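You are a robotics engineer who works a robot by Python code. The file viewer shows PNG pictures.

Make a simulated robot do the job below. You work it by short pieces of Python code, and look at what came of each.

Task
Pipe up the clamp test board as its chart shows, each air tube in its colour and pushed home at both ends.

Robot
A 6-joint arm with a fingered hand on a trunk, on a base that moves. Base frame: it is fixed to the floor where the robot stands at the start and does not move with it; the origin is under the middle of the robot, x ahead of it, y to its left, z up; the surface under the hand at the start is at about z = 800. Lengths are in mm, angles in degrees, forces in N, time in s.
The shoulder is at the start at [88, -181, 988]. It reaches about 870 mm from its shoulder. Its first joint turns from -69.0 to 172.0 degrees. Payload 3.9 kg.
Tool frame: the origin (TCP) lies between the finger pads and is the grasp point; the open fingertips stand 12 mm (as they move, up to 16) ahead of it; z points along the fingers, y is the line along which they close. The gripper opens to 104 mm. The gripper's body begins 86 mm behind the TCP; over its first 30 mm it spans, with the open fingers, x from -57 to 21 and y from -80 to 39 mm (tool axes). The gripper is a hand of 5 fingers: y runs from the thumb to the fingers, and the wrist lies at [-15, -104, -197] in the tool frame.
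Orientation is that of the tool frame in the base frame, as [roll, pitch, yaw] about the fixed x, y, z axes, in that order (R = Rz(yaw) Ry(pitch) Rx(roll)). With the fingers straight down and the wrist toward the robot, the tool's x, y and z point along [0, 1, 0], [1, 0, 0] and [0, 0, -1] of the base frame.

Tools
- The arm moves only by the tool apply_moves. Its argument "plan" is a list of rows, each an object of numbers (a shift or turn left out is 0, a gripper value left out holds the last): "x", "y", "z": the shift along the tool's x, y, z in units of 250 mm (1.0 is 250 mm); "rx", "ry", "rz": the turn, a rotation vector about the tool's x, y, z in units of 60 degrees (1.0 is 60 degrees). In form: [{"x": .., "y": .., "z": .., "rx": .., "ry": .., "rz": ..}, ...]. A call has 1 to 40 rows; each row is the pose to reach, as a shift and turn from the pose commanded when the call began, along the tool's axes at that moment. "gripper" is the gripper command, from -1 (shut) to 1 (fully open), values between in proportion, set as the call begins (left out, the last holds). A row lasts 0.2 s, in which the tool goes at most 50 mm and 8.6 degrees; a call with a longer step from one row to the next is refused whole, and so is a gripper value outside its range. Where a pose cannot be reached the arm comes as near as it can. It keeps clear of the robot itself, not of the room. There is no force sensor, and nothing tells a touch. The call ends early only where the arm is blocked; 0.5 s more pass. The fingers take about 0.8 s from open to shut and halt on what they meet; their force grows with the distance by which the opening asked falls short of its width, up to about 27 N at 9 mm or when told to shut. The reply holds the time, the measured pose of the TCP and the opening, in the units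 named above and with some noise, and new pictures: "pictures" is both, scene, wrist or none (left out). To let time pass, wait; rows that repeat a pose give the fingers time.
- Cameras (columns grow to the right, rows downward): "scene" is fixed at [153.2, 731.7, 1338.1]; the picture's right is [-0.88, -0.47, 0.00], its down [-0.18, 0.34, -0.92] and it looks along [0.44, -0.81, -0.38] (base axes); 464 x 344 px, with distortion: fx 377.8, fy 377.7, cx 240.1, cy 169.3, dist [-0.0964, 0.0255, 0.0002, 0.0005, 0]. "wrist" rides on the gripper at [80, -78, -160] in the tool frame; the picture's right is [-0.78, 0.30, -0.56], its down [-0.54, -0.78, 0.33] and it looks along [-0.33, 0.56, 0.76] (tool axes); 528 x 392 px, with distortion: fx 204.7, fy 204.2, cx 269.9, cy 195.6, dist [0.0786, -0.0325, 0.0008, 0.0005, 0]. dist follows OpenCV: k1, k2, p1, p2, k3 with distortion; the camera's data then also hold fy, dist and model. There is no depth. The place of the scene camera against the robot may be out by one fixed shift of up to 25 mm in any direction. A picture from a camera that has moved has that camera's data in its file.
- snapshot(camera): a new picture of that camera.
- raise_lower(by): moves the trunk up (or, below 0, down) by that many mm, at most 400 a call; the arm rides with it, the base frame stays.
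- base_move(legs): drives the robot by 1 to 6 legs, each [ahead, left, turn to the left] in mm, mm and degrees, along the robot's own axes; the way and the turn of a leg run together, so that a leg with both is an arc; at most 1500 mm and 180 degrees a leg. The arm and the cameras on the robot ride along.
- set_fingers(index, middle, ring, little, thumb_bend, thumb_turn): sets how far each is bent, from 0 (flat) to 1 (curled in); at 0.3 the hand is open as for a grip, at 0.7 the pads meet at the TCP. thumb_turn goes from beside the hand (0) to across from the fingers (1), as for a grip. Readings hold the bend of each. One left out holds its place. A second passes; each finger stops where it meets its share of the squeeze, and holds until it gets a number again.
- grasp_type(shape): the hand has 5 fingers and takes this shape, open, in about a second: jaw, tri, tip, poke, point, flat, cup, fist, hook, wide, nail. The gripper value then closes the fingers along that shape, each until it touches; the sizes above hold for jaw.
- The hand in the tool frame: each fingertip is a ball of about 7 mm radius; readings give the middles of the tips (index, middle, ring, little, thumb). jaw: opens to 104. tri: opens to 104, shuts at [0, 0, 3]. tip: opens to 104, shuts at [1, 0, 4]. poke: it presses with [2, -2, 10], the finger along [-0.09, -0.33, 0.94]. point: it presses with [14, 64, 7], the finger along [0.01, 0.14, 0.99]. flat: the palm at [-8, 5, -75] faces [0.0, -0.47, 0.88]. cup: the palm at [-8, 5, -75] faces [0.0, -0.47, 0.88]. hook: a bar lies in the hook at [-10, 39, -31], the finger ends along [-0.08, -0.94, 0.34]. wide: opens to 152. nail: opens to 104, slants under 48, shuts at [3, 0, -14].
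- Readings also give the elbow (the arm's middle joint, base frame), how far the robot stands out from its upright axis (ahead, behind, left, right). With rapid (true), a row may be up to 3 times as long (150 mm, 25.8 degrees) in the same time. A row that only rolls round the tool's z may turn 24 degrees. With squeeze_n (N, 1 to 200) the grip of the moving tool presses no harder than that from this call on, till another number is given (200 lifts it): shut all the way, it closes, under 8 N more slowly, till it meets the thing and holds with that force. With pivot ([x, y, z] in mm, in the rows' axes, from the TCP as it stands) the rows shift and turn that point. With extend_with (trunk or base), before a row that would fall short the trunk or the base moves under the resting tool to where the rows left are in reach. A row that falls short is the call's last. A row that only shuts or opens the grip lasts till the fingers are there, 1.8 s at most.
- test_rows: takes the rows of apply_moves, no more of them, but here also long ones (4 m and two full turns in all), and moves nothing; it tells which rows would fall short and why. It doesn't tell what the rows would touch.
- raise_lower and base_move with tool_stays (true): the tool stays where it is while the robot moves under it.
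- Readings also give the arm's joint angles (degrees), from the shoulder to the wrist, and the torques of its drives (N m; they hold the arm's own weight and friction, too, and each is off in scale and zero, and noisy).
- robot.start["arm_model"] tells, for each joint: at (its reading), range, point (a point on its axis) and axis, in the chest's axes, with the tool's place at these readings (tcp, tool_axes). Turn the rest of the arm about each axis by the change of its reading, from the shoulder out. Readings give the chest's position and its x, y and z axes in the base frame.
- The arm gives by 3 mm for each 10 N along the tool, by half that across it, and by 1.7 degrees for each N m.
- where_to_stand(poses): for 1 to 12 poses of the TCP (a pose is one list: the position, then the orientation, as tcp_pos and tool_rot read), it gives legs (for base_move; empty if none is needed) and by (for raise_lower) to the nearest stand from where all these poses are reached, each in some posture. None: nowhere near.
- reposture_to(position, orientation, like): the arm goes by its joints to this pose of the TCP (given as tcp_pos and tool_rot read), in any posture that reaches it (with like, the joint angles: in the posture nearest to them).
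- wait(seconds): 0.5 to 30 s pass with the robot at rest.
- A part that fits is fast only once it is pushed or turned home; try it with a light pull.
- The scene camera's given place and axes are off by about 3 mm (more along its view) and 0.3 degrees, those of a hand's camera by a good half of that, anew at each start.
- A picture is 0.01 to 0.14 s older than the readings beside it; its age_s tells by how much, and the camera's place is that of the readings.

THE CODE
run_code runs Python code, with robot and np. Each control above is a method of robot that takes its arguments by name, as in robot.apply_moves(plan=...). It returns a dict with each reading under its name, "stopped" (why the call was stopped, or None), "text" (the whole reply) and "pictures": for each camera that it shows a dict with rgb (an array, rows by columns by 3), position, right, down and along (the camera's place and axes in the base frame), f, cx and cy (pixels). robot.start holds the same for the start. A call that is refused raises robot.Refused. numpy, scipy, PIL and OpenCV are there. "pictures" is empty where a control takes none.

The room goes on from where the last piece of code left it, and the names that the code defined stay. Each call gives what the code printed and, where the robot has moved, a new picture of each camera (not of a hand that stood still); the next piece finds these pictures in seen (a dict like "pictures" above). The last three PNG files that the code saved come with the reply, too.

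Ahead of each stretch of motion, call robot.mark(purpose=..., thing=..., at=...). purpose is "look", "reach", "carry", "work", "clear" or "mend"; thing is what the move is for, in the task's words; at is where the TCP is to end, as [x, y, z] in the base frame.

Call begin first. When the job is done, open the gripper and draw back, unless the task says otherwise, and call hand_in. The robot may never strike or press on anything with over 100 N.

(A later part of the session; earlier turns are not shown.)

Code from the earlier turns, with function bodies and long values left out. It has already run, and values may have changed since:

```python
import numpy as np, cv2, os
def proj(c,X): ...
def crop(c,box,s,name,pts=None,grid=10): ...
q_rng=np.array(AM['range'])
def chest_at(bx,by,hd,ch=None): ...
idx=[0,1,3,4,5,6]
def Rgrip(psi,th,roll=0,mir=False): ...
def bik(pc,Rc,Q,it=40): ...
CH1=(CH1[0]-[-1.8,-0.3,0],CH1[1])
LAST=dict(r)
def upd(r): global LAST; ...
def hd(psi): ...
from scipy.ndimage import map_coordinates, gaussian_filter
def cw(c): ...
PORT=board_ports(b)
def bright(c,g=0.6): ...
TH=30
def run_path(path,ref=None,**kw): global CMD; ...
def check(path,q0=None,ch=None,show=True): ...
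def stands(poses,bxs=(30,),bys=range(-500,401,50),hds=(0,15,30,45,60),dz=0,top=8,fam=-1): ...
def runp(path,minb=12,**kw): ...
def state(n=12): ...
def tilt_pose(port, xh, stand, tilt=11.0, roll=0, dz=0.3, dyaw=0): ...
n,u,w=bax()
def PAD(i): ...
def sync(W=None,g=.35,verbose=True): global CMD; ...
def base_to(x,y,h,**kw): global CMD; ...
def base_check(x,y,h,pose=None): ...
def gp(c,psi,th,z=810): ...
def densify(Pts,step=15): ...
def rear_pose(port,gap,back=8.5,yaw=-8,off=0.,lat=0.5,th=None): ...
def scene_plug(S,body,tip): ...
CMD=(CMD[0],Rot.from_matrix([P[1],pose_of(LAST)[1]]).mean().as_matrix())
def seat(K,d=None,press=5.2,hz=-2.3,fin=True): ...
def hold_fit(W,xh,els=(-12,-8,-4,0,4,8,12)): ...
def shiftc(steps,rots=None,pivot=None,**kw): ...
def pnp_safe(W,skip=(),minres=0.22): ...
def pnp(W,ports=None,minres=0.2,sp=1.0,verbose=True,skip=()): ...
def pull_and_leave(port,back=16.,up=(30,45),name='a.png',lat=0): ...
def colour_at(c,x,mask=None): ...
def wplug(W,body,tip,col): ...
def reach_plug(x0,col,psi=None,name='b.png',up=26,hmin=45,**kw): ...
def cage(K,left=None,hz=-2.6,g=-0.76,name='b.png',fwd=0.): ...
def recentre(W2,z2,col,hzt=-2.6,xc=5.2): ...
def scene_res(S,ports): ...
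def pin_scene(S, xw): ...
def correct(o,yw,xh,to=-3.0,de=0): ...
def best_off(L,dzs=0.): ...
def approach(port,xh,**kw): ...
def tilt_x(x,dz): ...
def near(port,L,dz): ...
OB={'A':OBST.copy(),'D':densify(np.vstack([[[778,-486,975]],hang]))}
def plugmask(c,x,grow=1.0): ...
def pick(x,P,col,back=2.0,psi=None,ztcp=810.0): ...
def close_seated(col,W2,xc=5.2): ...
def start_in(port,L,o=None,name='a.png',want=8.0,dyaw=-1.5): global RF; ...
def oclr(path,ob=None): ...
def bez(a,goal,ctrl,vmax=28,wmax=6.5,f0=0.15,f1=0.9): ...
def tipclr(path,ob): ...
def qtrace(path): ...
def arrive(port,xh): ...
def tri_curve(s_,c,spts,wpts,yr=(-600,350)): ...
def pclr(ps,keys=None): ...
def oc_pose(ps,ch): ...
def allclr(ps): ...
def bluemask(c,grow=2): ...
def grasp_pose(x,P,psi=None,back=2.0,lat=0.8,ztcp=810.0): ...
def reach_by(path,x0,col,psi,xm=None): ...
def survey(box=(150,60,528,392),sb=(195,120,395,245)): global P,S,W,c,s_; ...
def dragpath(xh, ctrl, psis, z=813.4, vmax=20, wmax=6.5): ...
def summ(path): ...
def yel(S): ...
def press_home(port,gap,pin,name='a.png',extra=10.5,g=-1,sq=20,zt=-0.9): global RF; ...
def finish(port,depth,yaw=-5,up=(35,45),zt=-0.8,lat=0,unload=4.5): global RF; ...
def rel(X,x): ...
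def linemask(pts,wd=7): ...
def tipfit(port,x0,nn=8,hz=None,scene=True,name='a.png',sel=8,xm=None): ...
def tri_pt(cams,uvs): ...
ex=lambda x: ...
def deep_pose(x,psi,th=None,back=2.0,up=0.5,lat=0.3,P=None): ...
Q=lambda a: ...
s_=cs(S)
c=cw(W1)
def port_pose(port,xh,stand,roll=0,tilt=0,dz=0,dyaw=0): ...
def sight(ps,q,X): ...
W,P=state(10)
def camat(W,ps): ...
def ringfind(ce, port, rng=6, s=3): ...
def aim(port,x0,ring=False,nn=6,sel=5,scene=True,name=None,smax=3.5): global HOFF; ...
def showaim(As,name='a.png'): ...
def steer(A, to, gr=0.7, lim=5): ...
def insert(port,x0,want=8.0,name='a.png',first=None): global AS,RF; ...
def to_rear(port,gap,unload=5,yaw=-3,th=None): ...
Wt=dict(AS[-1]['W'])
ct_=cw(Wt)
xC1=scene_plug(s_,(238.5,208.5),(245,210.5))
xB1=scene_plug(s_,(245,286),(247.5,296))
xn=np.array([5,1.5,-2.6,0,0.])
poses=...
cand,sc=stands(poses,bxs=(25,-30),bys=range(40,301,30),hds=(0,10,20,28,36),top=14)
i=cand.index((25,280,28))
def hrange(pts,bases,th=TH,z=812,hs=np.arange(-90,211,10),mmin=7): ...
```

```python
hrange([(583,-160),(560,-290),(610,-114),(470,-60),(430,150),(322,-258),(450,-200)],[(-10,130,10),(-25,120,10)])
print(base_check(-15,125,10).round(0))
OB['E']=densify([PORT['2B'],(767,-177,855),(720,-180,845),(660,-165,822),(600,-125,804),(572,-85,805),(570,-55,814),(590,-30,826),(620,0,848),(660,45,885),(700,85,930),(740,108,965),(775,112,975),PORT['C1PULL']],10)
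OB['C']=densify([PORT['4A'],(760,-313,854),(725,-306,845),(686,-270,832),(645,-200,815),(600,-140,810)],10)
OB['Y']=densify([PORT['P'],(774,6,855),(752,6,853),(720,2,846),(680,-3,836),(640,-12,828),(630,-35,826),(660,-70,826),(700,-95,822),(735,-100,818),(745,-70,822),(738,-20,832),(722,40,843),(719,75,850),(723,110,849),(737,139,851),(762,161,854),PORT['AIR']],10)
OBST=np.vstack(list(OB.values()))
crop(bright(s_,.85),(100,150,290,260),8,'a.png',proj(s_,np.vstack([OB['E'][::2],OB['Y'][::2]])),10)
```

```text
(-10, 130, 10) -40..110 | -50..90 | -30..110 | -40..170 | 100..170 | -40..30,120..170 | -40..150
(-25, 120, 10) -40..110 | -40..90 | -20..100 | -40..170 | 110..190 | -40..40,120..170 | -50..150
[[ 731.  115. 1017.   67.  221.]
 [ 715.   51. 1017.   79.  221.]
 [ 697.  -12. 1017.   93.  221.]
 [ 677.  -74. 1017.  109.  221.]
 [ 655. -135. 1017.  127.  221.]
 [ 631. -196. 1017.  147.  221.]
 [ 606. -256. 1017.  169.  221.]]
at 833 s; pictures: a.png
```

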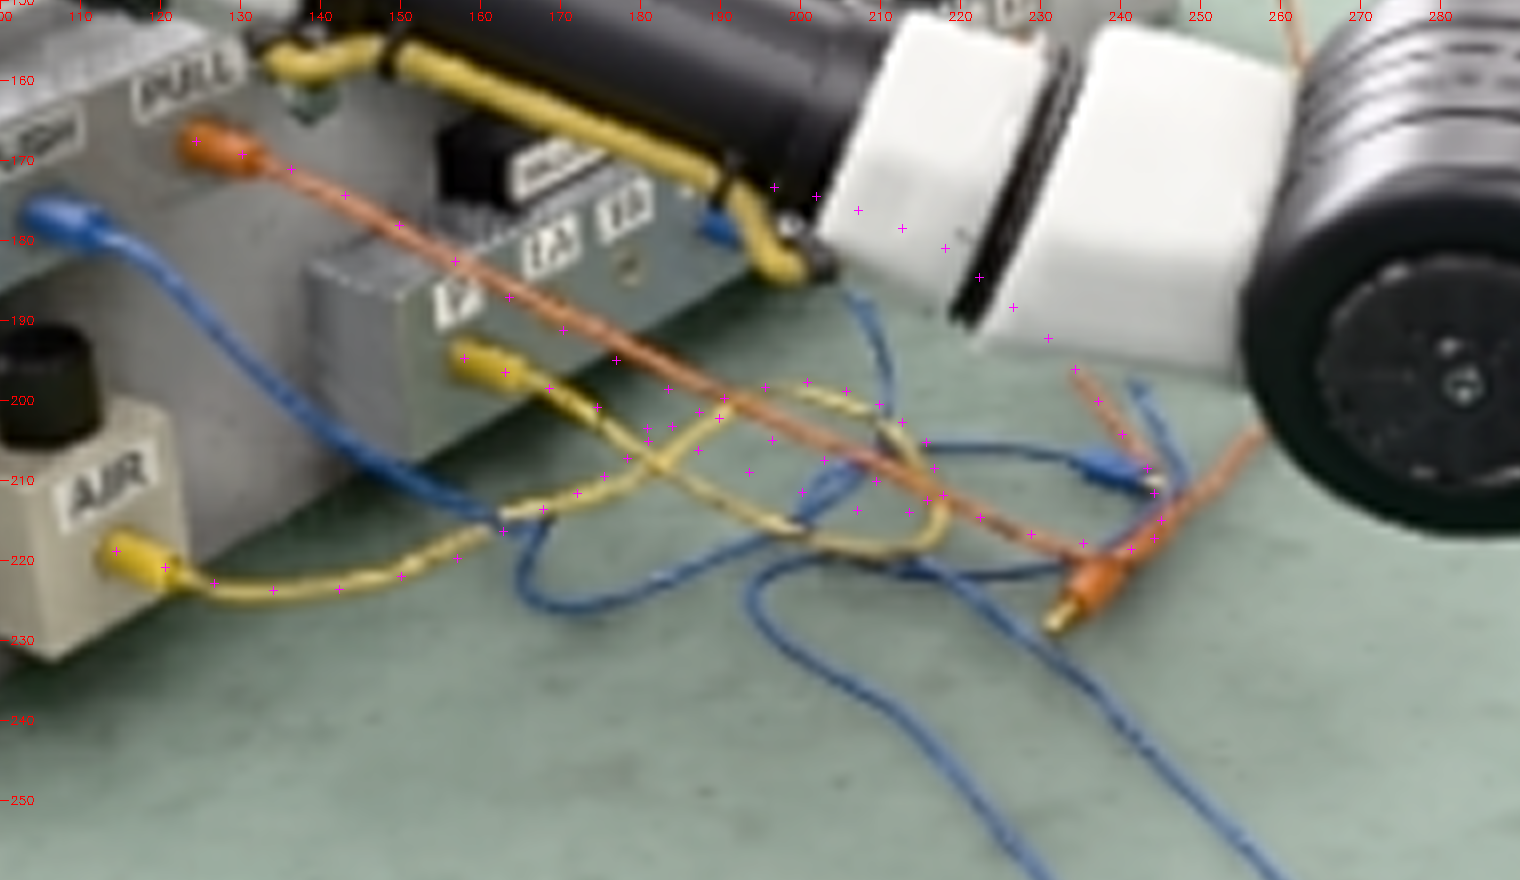

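```python
THING='loose orange tube for 1B and CLAMP 3 PULL'
robot.mark(purpose='reach',thing=THING,at=[583,-160,812])
r=base_to(-10,130,10);survey(box=(100,100,528,392),sb=(180,140,370,250));sync(W)
```

```text
base [-11.0, 132.7, 10.3] t 835.9 measured - commanded [-1.  -2.2 -0.3] rot err 0.46
[ 610.5 -245.9 1016.8] [-11.0, 132.7, 10.3]
measured - commanded [-1.  -1.7 -0.2]
at 836 s; pictures: scene, wrist, a.png, b.png, c.png
```

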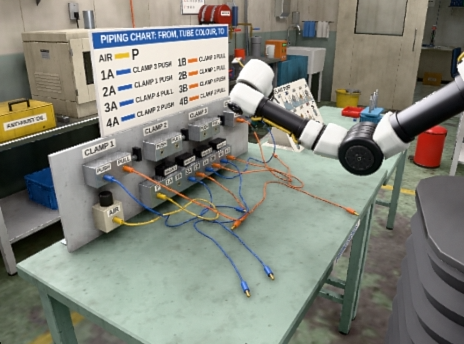

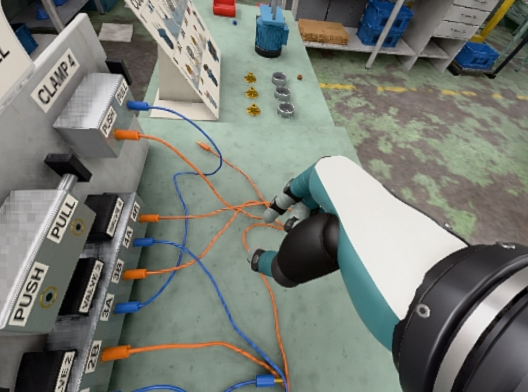

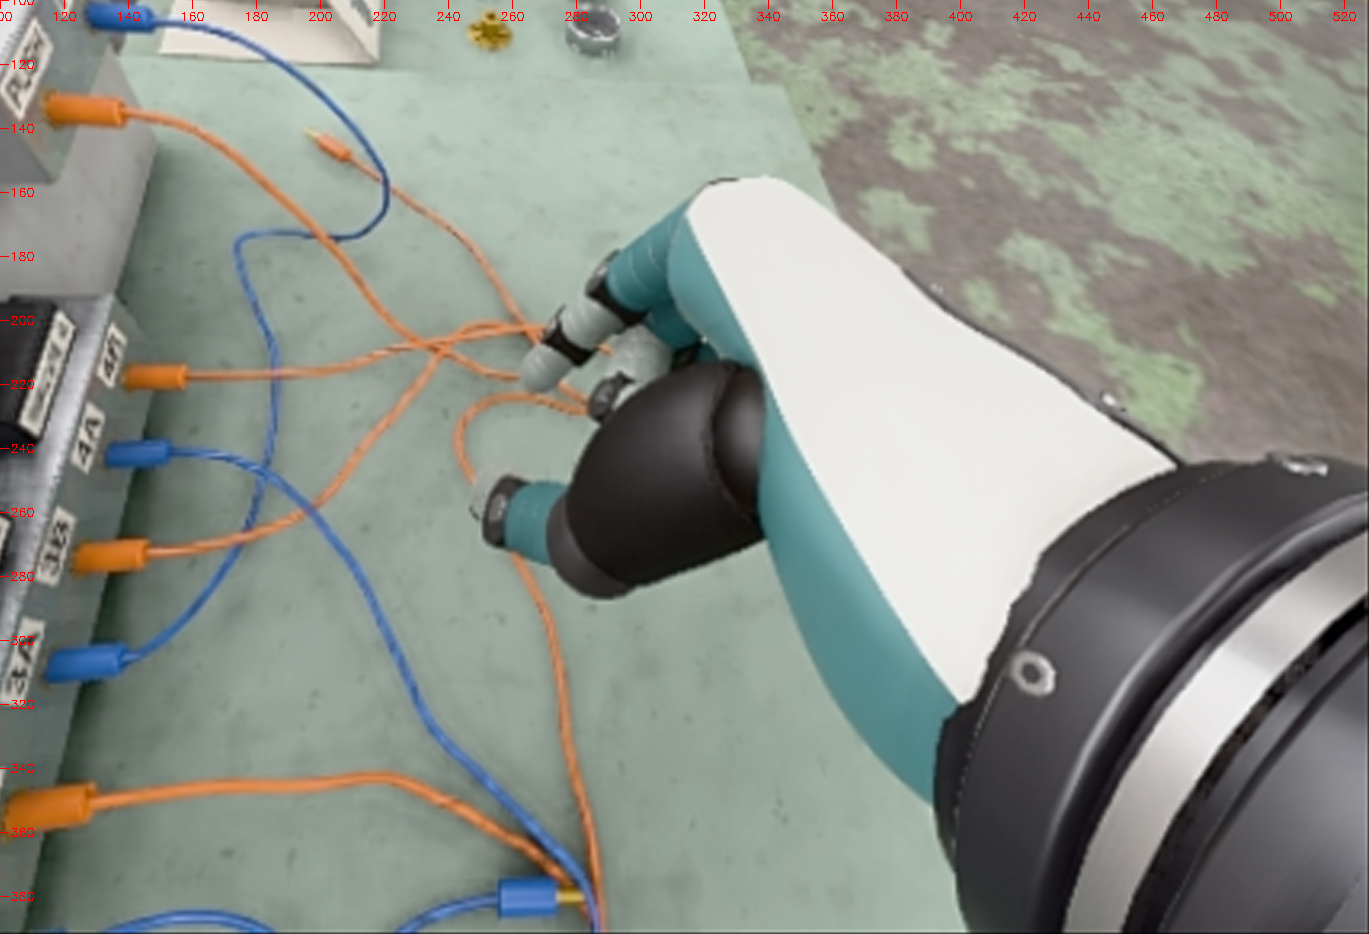

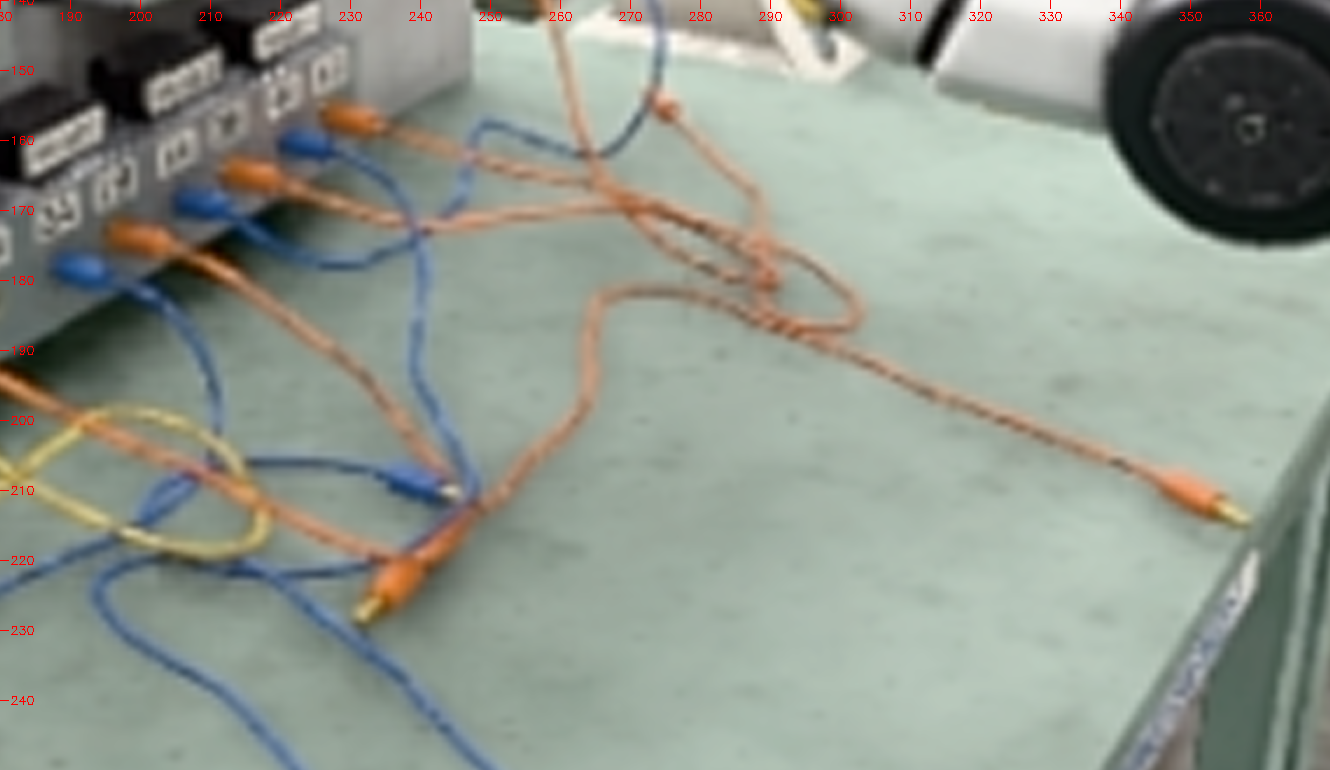

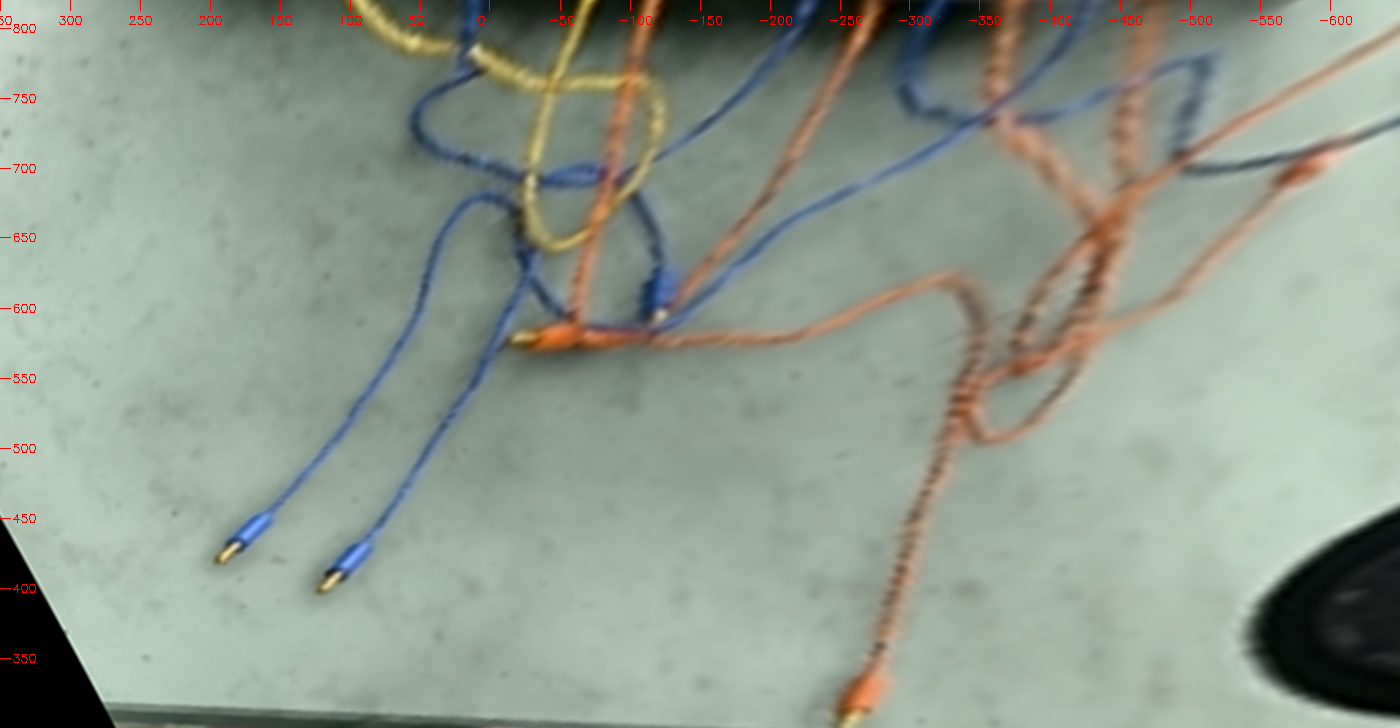

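```python
def ridge(cam,X,d,col,hw=7):
    # offset (px, across the tube) of the coloured ridge next to the projected point
    a,b=proj(cam,[X,X+d]);t=(b-a)/np.linalg.norm(b-a);nv=np.array([-t[1],t[0]]);f=cam['rgb'].astype(float);Y=(f[...,0]-f[...,2])*(1 if col=='o' else -1)
    ss=np.arange(-hw,hw+.01,.25);pr=np.mean([map_coordinates(Y,[(a[1]+k*t[1]+ss*nv[1]),(a[0]+k*t[0]+ss*nv[0])],order=3) for k in (-1.5,0,1.5)],0)
    p=pr-np.percentile(pr,15);wt=np.maximum(p-.4*p.max(),0);return a+nv*(wt*ss).sum()/wt.sum(),nv
def tube3d(cams,X,d,col,hw=(6,3)):
    X=np.array(X,float);d=np.array(d,float)/np.linalg.norm(d);sv=np.cross(w,d);sv/=np.linalg.norm(sv)
    for it in range(2):
        A=[];b=[]
        for cam,h in zip(cams,hw):
            q,nv=ridge(cam,X,d,col,h);p0,p1,p2=proj(cam,[X,X+sv,X+w]);A.append([(p1-p0)@nv,(p2-p0)@nv]);b.append((q-p0)@nv)
        k=np.linalg.solve(A,b);X=X+k[0]*sv+k[1]*w
    return X
for X,h in [((577,-140,805),90),((577,-160,804),90),((577,-180,803),90),((578,-205,803),95),((590,-245,803),112),((602,-275,803),112),((614,-305,803),110)]:
    print(tube3d([c,s_],X,hd(h),'o').round(1))
for X,h in [((625,-165,808),135),((650,-195,812),125),((675,-235,820),115)]:print('C',tube3d([c,s_],X,hd(h),'b',(9,4)).round(1))
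```

```text
[ 575.1 -140.   804.7]
[ 577.9 -160.   803. ]
[ 577.4 -180.   802.7]
[ 578.2 -205.   802.9]
[ 589.9 -245.1  801.7]
[ 604.3 -274.1  786.7]
[ 615.6 -304.4  800.1]
C [ 627.4 -162.6  818.2]
C [ 651.2 -194.1  815. ]
C [ 670.7 -237.   833.9]
at 836 s; pictures: none, as the robot has not moved
```

```python
g=gp((575,-143),88,TH,834)
path=bez(CMD,g,[(575,-225,960),(570,-160,900)],30,8,0.0,0.92);qtrace(path);ok=summ(path);print(allclr(gp((575,-143),88,TH,811)))
for p_ in [(575,-200),(575,-275)]:print(allclr(gp(p_,92,TH,812)))
```

```text
[ 605. -241. 1007.] [-21.  28.  -0.] [  39.   14.    0.   74.  -34. -102.  112.] [  0.  13. 100.   4.]
[ 598. -235.  993.] [-14.  28.  -0.] [ 33.  15.   0.  81. -32. -99. 108.] [  0.  16. 103.   7.]
[ 593. -228.  982.] [-6. 28. -0.] [ 29.  16.   0.  86. -28. -96. 103.] [  0.  19. 102.   5.]
[ 589. -222.  972.] [ 1. 28.  0.] [ 25.  17.   0.  91. -24. -92.  99.] [  0.  23. 100.   5.]
[ 586. -216.  963.] [ 9. 28.  0.] [ 21.  19.   0.  94. -19. -89.  95.] [ 0. 26. 97.  5.]
[ 583. -210.  954.] [16. 28.  0.] [ 17.  21.   0.  97. -14. -85.  90.] [ 0. 30. 94.  5.]
[ 581. -204.  945.] [24. 28.  0.] [ 14.  23.   0. 100.  -8. -80.  86.] [ 0. 35. 92.  6.]
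[ 579. -199.  937.] [31. 28.  0.] [ 12.  26.   0. 101.  -2. -76.  82.] [ 0. 39. 90.  6.]
[ 578. -193.  928.] [39. 28. -0.] [  9.  28.   0. 102.   4. -71.  77.] [ 0. 42. 89.  6.]
[ 576. -187.  919.] [46. 28.  0.] [  8.  31.   0. 101.  11. -66.  71.] [ 0. 43. 89.  7.]
[ 575. -181.  910.] [54. 28.  0.] [  7.  33.   0. 101.  18. -62.  64.] [ 0. 43. 90.  7.]
[ 574. -175.  900.] [61. 28.  0.] [  6.  35.   0.  99.  25. -59.  55.] [ 0. 45. 89.  8.]
[ 574. -168.  890.] [69. 28. -0.] [  7.  36.   0.  97.  34. -56.  45.] [ 0. 47. 84. 10.]
[ 573. -162.  878.] [76. 28.  0.] [  8.  36.   0.  93.  42. -55.  34.] [ 0. 51. 79. 11.]
[ 573. -155.  862.] [84. 28. -0.] [ 11.  36.   0.  89.  50. -56.  22.] [ 0. 55. 76. 12.]
[ 574. -148.  845.] [88. 28. -0.] [ 13.  34.   0.  84.  53. -56.  14.] [ 0. 57. 74.  8.]
[ 575. -145.  834.] [88. 28. -0.] [ 13.  33.   0.  82.  53. -55.  12.] [ 0. 56. 73.  2.]
rows 17 ikerr 0.0 margin 13 sv 73 dq 12 board 169 table 38 q end [ 13.  33.   0.  82.  53. -55.  12.]
obst 14.0 pin 31
([14.0, 31.0, 0.0, 78.0, 53.0, -53.0, 9.0], 'mg 54 sv 69 board 169 table -0', {0: (-1, [600.0, -140.0, 810.0]), 2: (5, [606.0, -148.0, 811.0])})
([18.0, 37.0, 0.0, 68.0, 67.0, -55.0, -6.0], 'mg 60 sv 59 board 165 table 1', {})
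([28.0, 42.0, 0.0, 47.0, 77.0, -59.0, -23.0], 'mg 45 sv 35 board 162 table 1', {7: (17, [595.0, -360.0, 828.0])})
at 836 s; pictures: none, as the robot has not moved
```

```python
r=runp(path,minb=8,gripper=-0.68)
W,P=state(12);c=cw(W);sync(W)
pts=[(575,-140,804.7),(575,-120,806),(578,-160,803),(577,-180,802.7)]
crop(bright(c,.8),(150,150,340,300),8,'a.png',proj(c,pts),10);print(P[0],LAST['fingertips'][0],LAST['fingertips'][4])
for X in [(575,-125,806),(575,-135,805),(576,-145,804)]:print(tube3d([c,s_],X,hd(90),'o',(5,3)).round(1))
```

```text
rows 17 ikerr 0.0 margin 13 sv 73 dq 12 board 169 table 38 q end [ 13.  33.   0.  82.  53. -55.  12.]
t 840.3 tcp [576.7, -145.9, 833.6] rot [179.9, -28.1, 87.6] open 16.8 stopped None
  q [12.7, 32.7, 0.0, 83.5, 51.7, -55.0, 13.4] base [-11.0, 132.8, 10.3] trunk [-384.0, 73.0]
  bend [0.64, 0.93, 0.95, 0.96, 0.64, 1.0] tips [[0.4, 15.9, 4.4], [-8.5, -4.3, -47.0], [-25.6, -6.9, -54.8], [-36.4, -7.8, -61.3], [0.4, -15.8, 2.8]]
measured - commanded [ 2.1 -0.1 -0.4]
[ 577.2 -145.1  834.6] [0.4, 15.9, 4.4] [0.4, -15.8, 2.8]
[ 574.4 -125.   804.1]
[ 575.5 -135.   803.3]
[ 577.3 -145.   801.6]
at 840 s; pictures: scene, wrist, a.png
```

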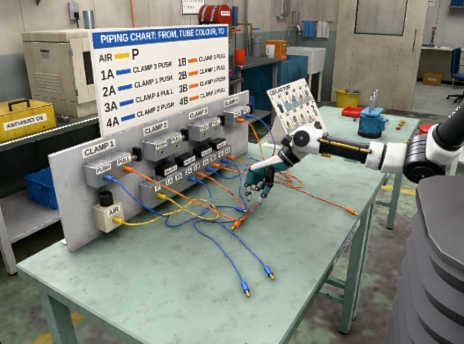

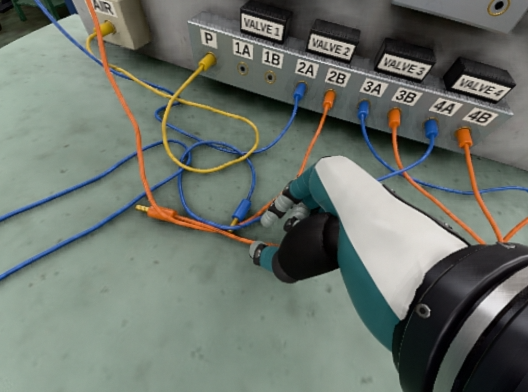

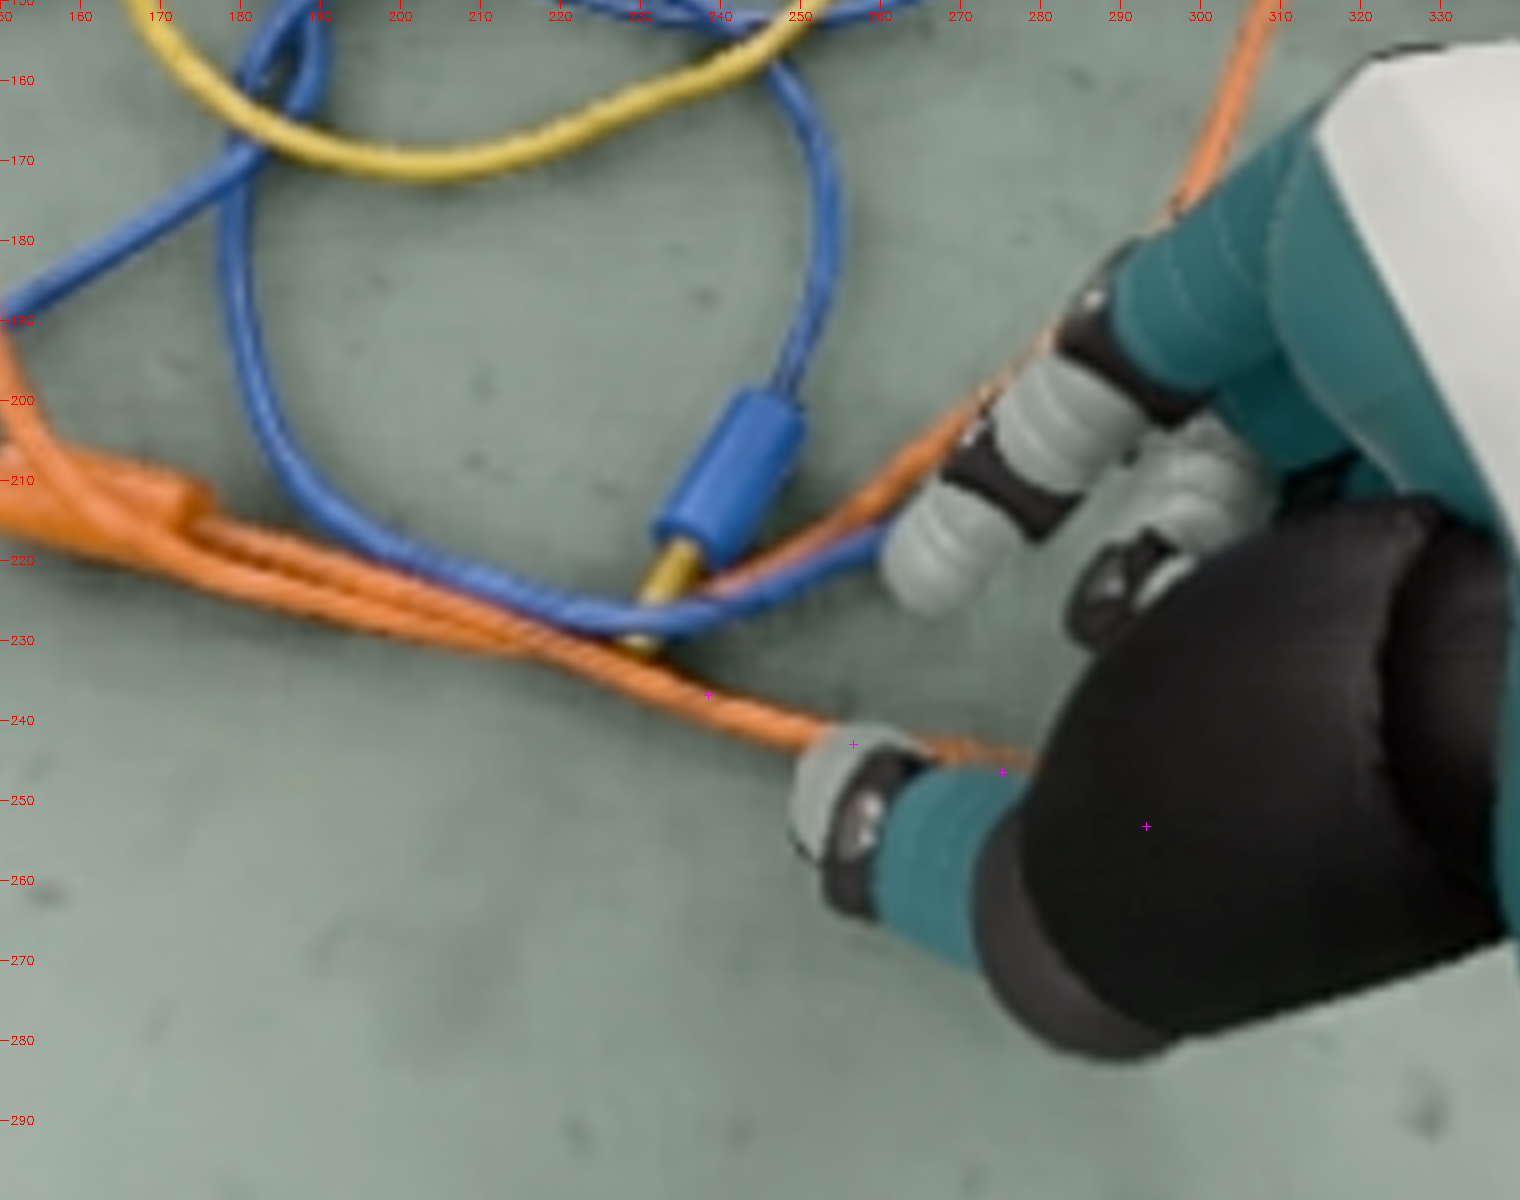

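```python
xt=np.array([575.6,-139,806,94,0.]);pg,R=grasp_pose(xt,P,psi=90,back=0,lat=0.6,ztcp=809.3)
path=[(pg+[0,0,z],R) for z in (13,6,2,0)];check(path);r=run_path(path)
r=upd(robot.apply_moves(plan=[dict(x=0)]*5,gripper=-1,squeeze_n=8));W,P=state(8)
print(r['tcp_pos'],P[0],r['fingertips'][0],r['fingertips'][4]);crop(bright(cw(W),.8),(200,190,310,270),12,'a.png',None,10)
```

```text
rows 4 ikerr 0.0 margin 54 sv 69 dq 6 board 168 table 13 q end [ 15.  31.   0.  77.  54. -54.   5.]
[576.8, -142.7, 811.3] [ 577.3 -140.   811.6] [1.8, 2.3, 2.9] [2.6, -5.7, 2.2]
at 843 s; pictures: scene, wrist, a.png
```

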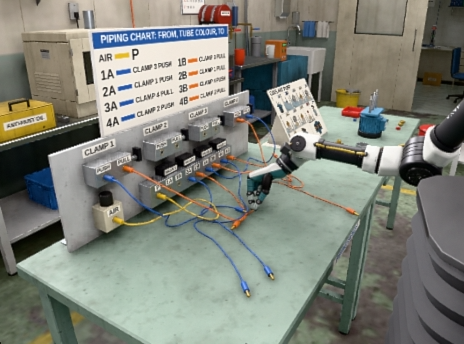

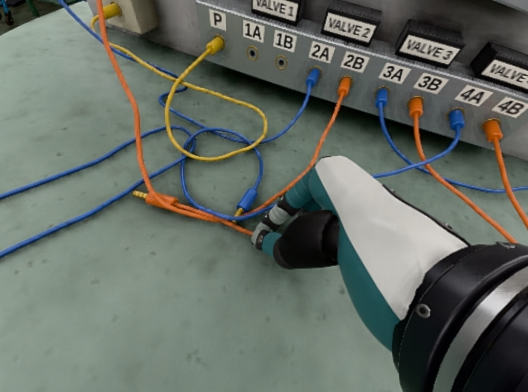

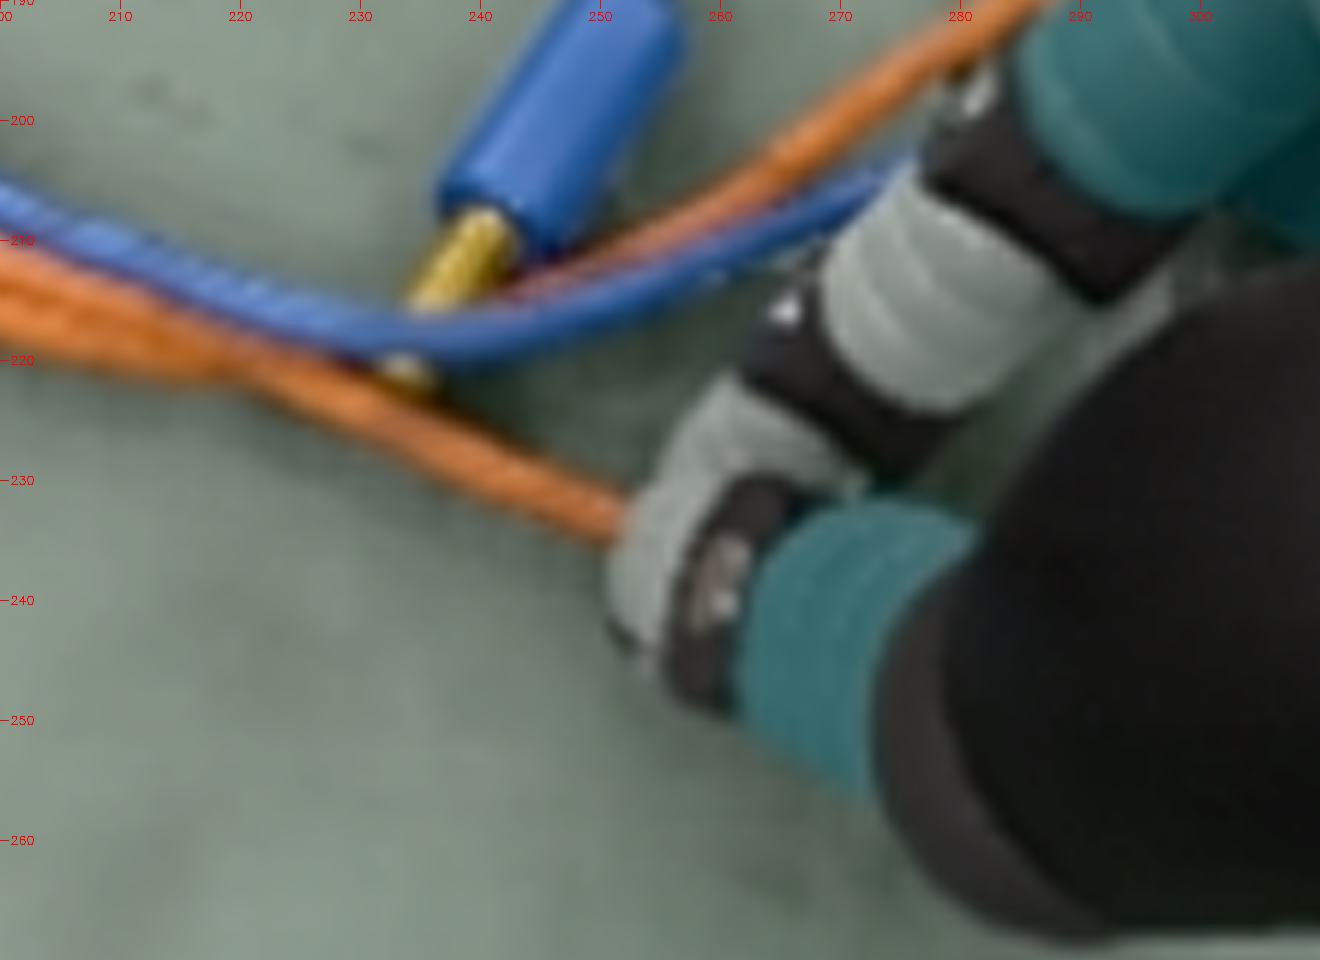

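```python
p0,R=CMD;robot.mark(purpose='carry',thing=THING+', its plug out from under the other tube',at=[565,-275,810])
path=[(p0+[-.05*k,-k,0.4],R) for k in (8,20,33,46,60)];r=runp(path,minb=8);W,P=state(8)
print(P[0],r['fingertips'][0],r['fingertips'][4]);crop(bright(cw(W),.8),(100,120,320,290),7,'a.png',None,10)
```

```text
rows 5 ikerr 0.0 margin 55 sv 60 dq 3 board 168 table 14 q end [ 16.  37.   0.  70.  65. -53.  -3.]
t 845.0 tcp [572.6, -201.9, 811.8] rot [179.8, -28.2, 89.6] open 0.1 stopped None
  q [15.1, 37.7, 0.0, 72.1, 64.5, -52.8, -0.3] base [-11.0, 132.8, 10.3] trunk [-384.0, 73.0]
  bend [0.71, 1.0, 1.0, 1.0, 0.7, 1.0] tips [[2.4, 1.7, 4.2], [-9.0, -3.3, -57.3], [-24.5, -4.3, -64.7], [-36.2, -5.4, -71.4], [2.6, -5.7, 2.2]]
[ 573.9 -201.7  810.7] [2.4, 1.7, 4.2] [2.6, -5.7, 2.2]
at 845 s; pictures: scene, wrist, a.png
```

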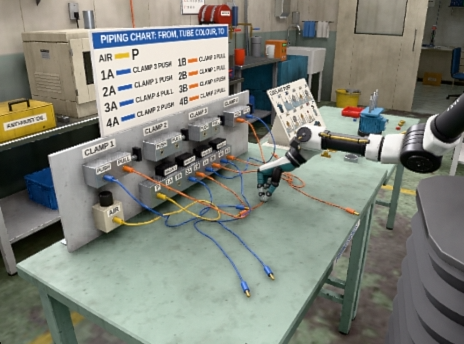

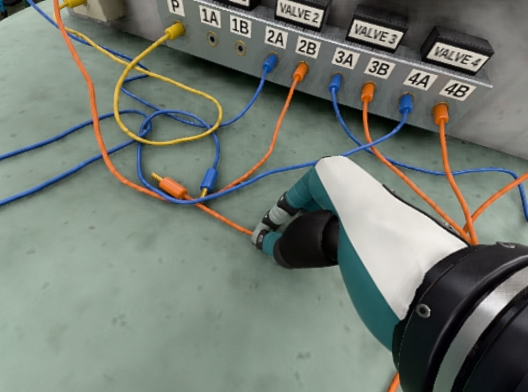

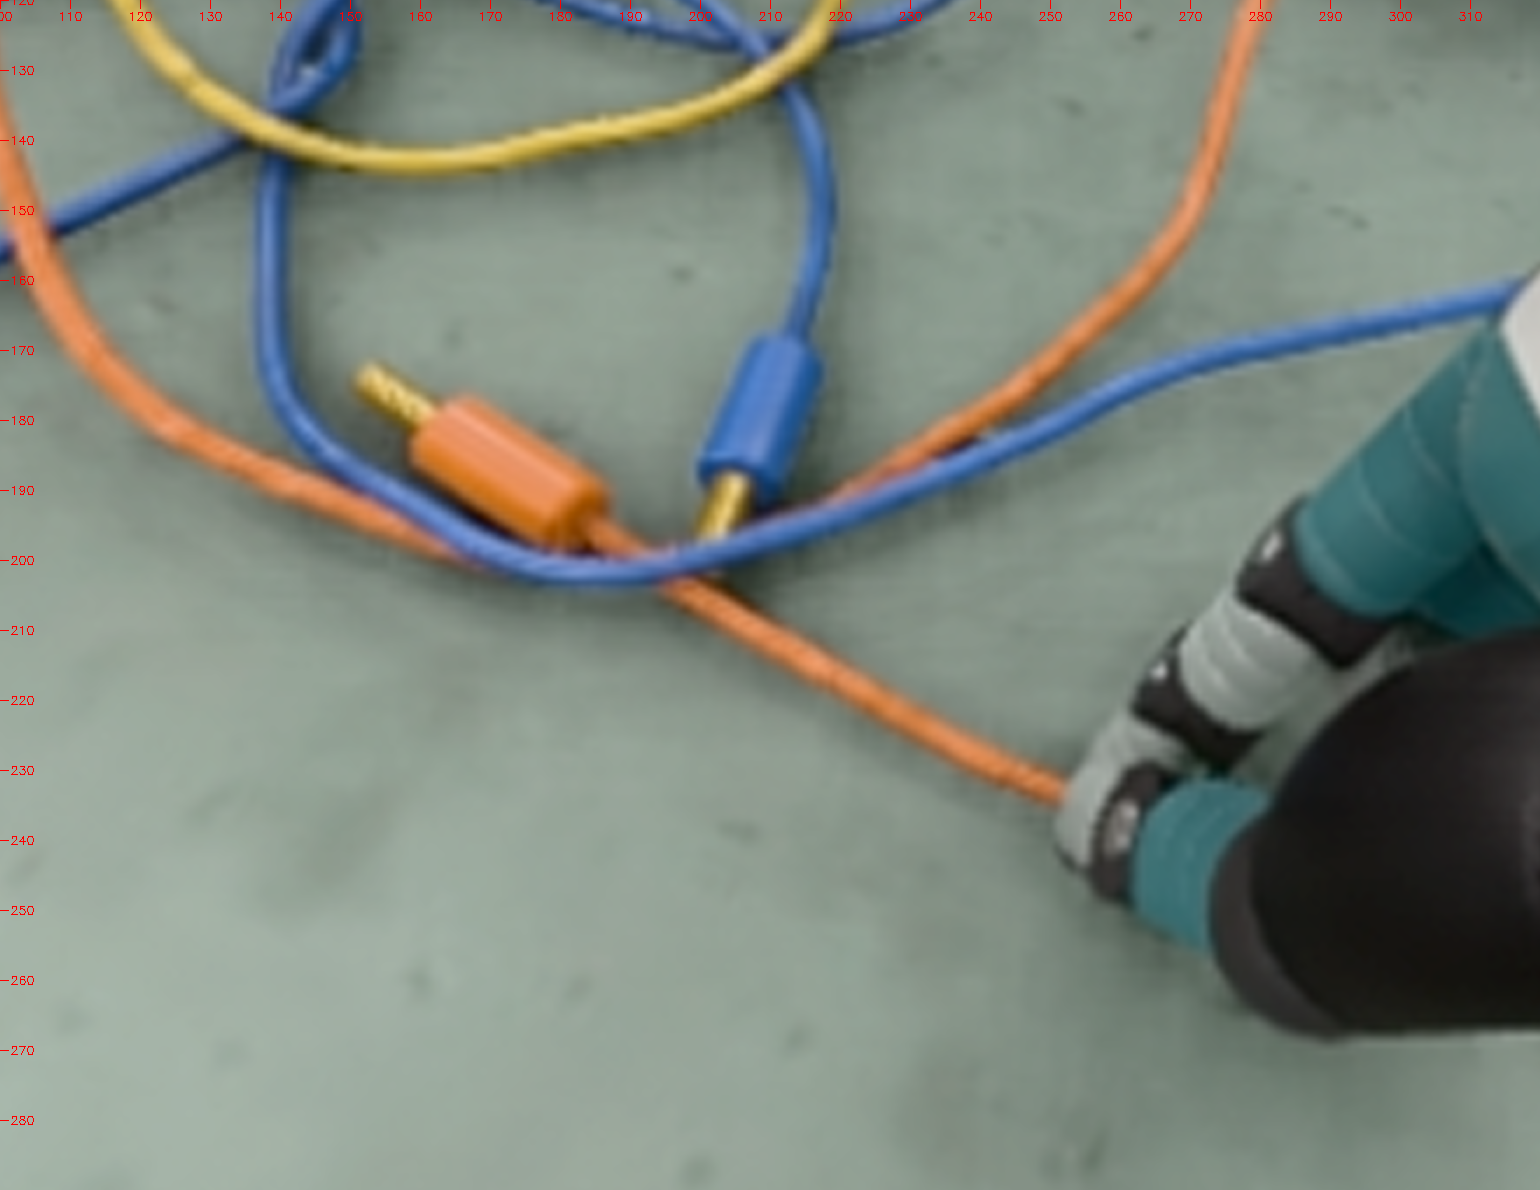

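```python
p0,R=CMD
path=[(p0+[-.03*k,-k,0],Rgrip(90-k/15,TH)) for k in (8,18,28,38,49,60)];r=runp(path,minb=8);W,P=state(8)
print(P[0],r['fingertips'][0],r['fingertips'][4]);crop(bright(cw(W),.8),(80,100,320,290),7,'a.png',None,10)
```

```text
rows 6 ikerr 0.0 margin 60 sv 51 dq 3 board 168 table 14 q end [ 18.  42.   0.  62.  72. -51.  -7.]
t 846.7 tcp [570.7, -259.8, 810.6] rot [179.7, -28.3, 85.5] open 0.1 stopped None
  q [16.2, 42.5, 0.0, 64.7, 71.7, -50.5, -4.7] base [-11.0, 132.8, 10.3] trunk [-384.0, 73.0]
  bend [0.71, 1.0, 1.0, 1.0, 0.7, 1.0] tips [[2.4, 1.7, 4.2], [-9.0, -3.3, -57.3], [-24.5, -4.3, -64.7], [-36.2, -5.4, -71.4], [2.6, -5.7, 2.2]]
[ 571.2 -261.2  811.4] [2.4, 1.7, 4.2] [2.6, -5.7, 2.2]
at 847 s; pictures: scene, wrist, a.png
```

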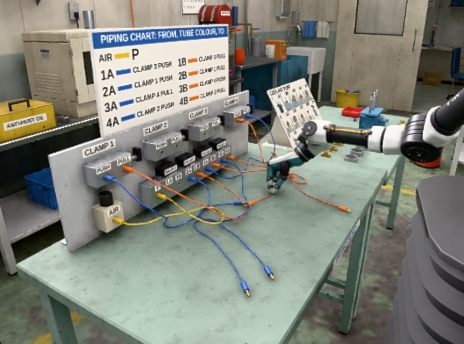

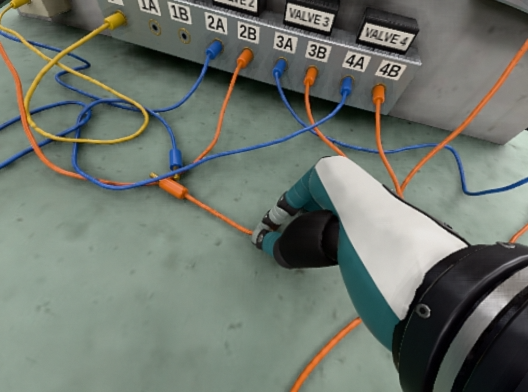

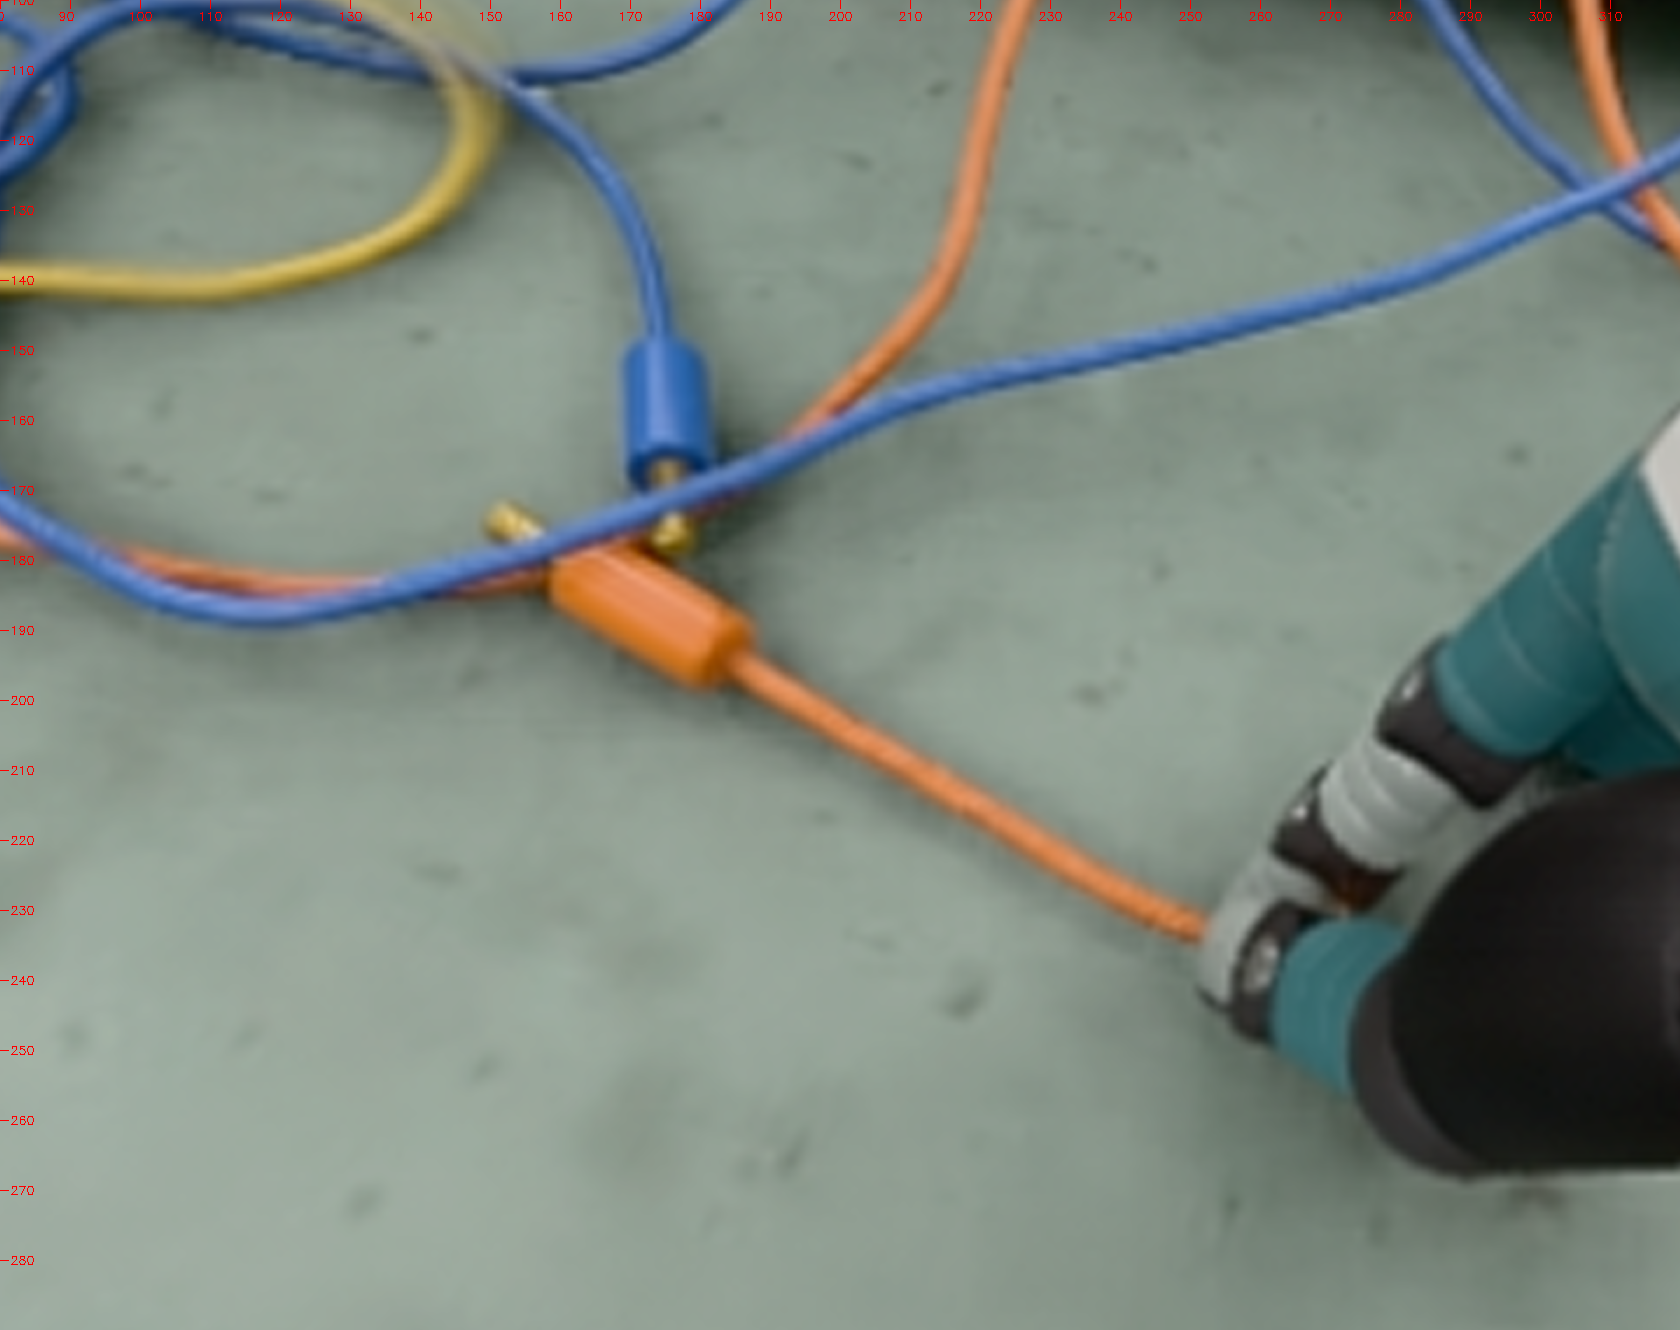

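```python
p0,R=CMD
path=[(p0+[-.3*k,-k,0],Rgrip(86-k/5,TH)) for k in (10,22,34,45)];r=runp(path,minb=8)
robot.mark(purpose='clear',thing=THING,at=[560,-270,870]);p0,R=CMD
r=run_path([(p0+[0,0,2],R),(p0+[0,0,10],R),(p0+[2,8,30],Rgrip(72,TH)),(p0+[6,28,55],Rgrip(65,TH))],gripper=-0.52)
survey(box=(0,0,400,300),sb=(180,140,370,250));sync(W)
```

```text
rows 4 ikerr 0.0 margin 61 sv 48 dq 2 board 171 table 14 q end [ 12.  46.   0.  64.  73. -45.   1.]
t 848.2 tcp [557.9, -306.5, 811.0] rot [179.8, -28.6, 76.8] open 0.1 stopped None
  q [11.1, 46.7, 0.0, 65.7, 73.2, -44.1, 2.6] base [-11.0, 132.8, 10.3] trunk [-384.0, 73.0]
  bend [0.71, 1.0, 1.0, 1.0, 0.7, 1.0] tips [[2.4, 1.7, 4.2], [-9.0, -3.3, -57.3], [-24.5, -4.3, -64.7], [-36.2, -5.4, -71.4], [2.6, -5.7, 2.2]]
[ 561.3 -279.5  862.4] [-11.1, 132.8, 10.3]
measured - commanded [-1.5 -0.3 -2.1]
at 850 s; pictures: scene, wrist, a.png, b.png, c.png
```

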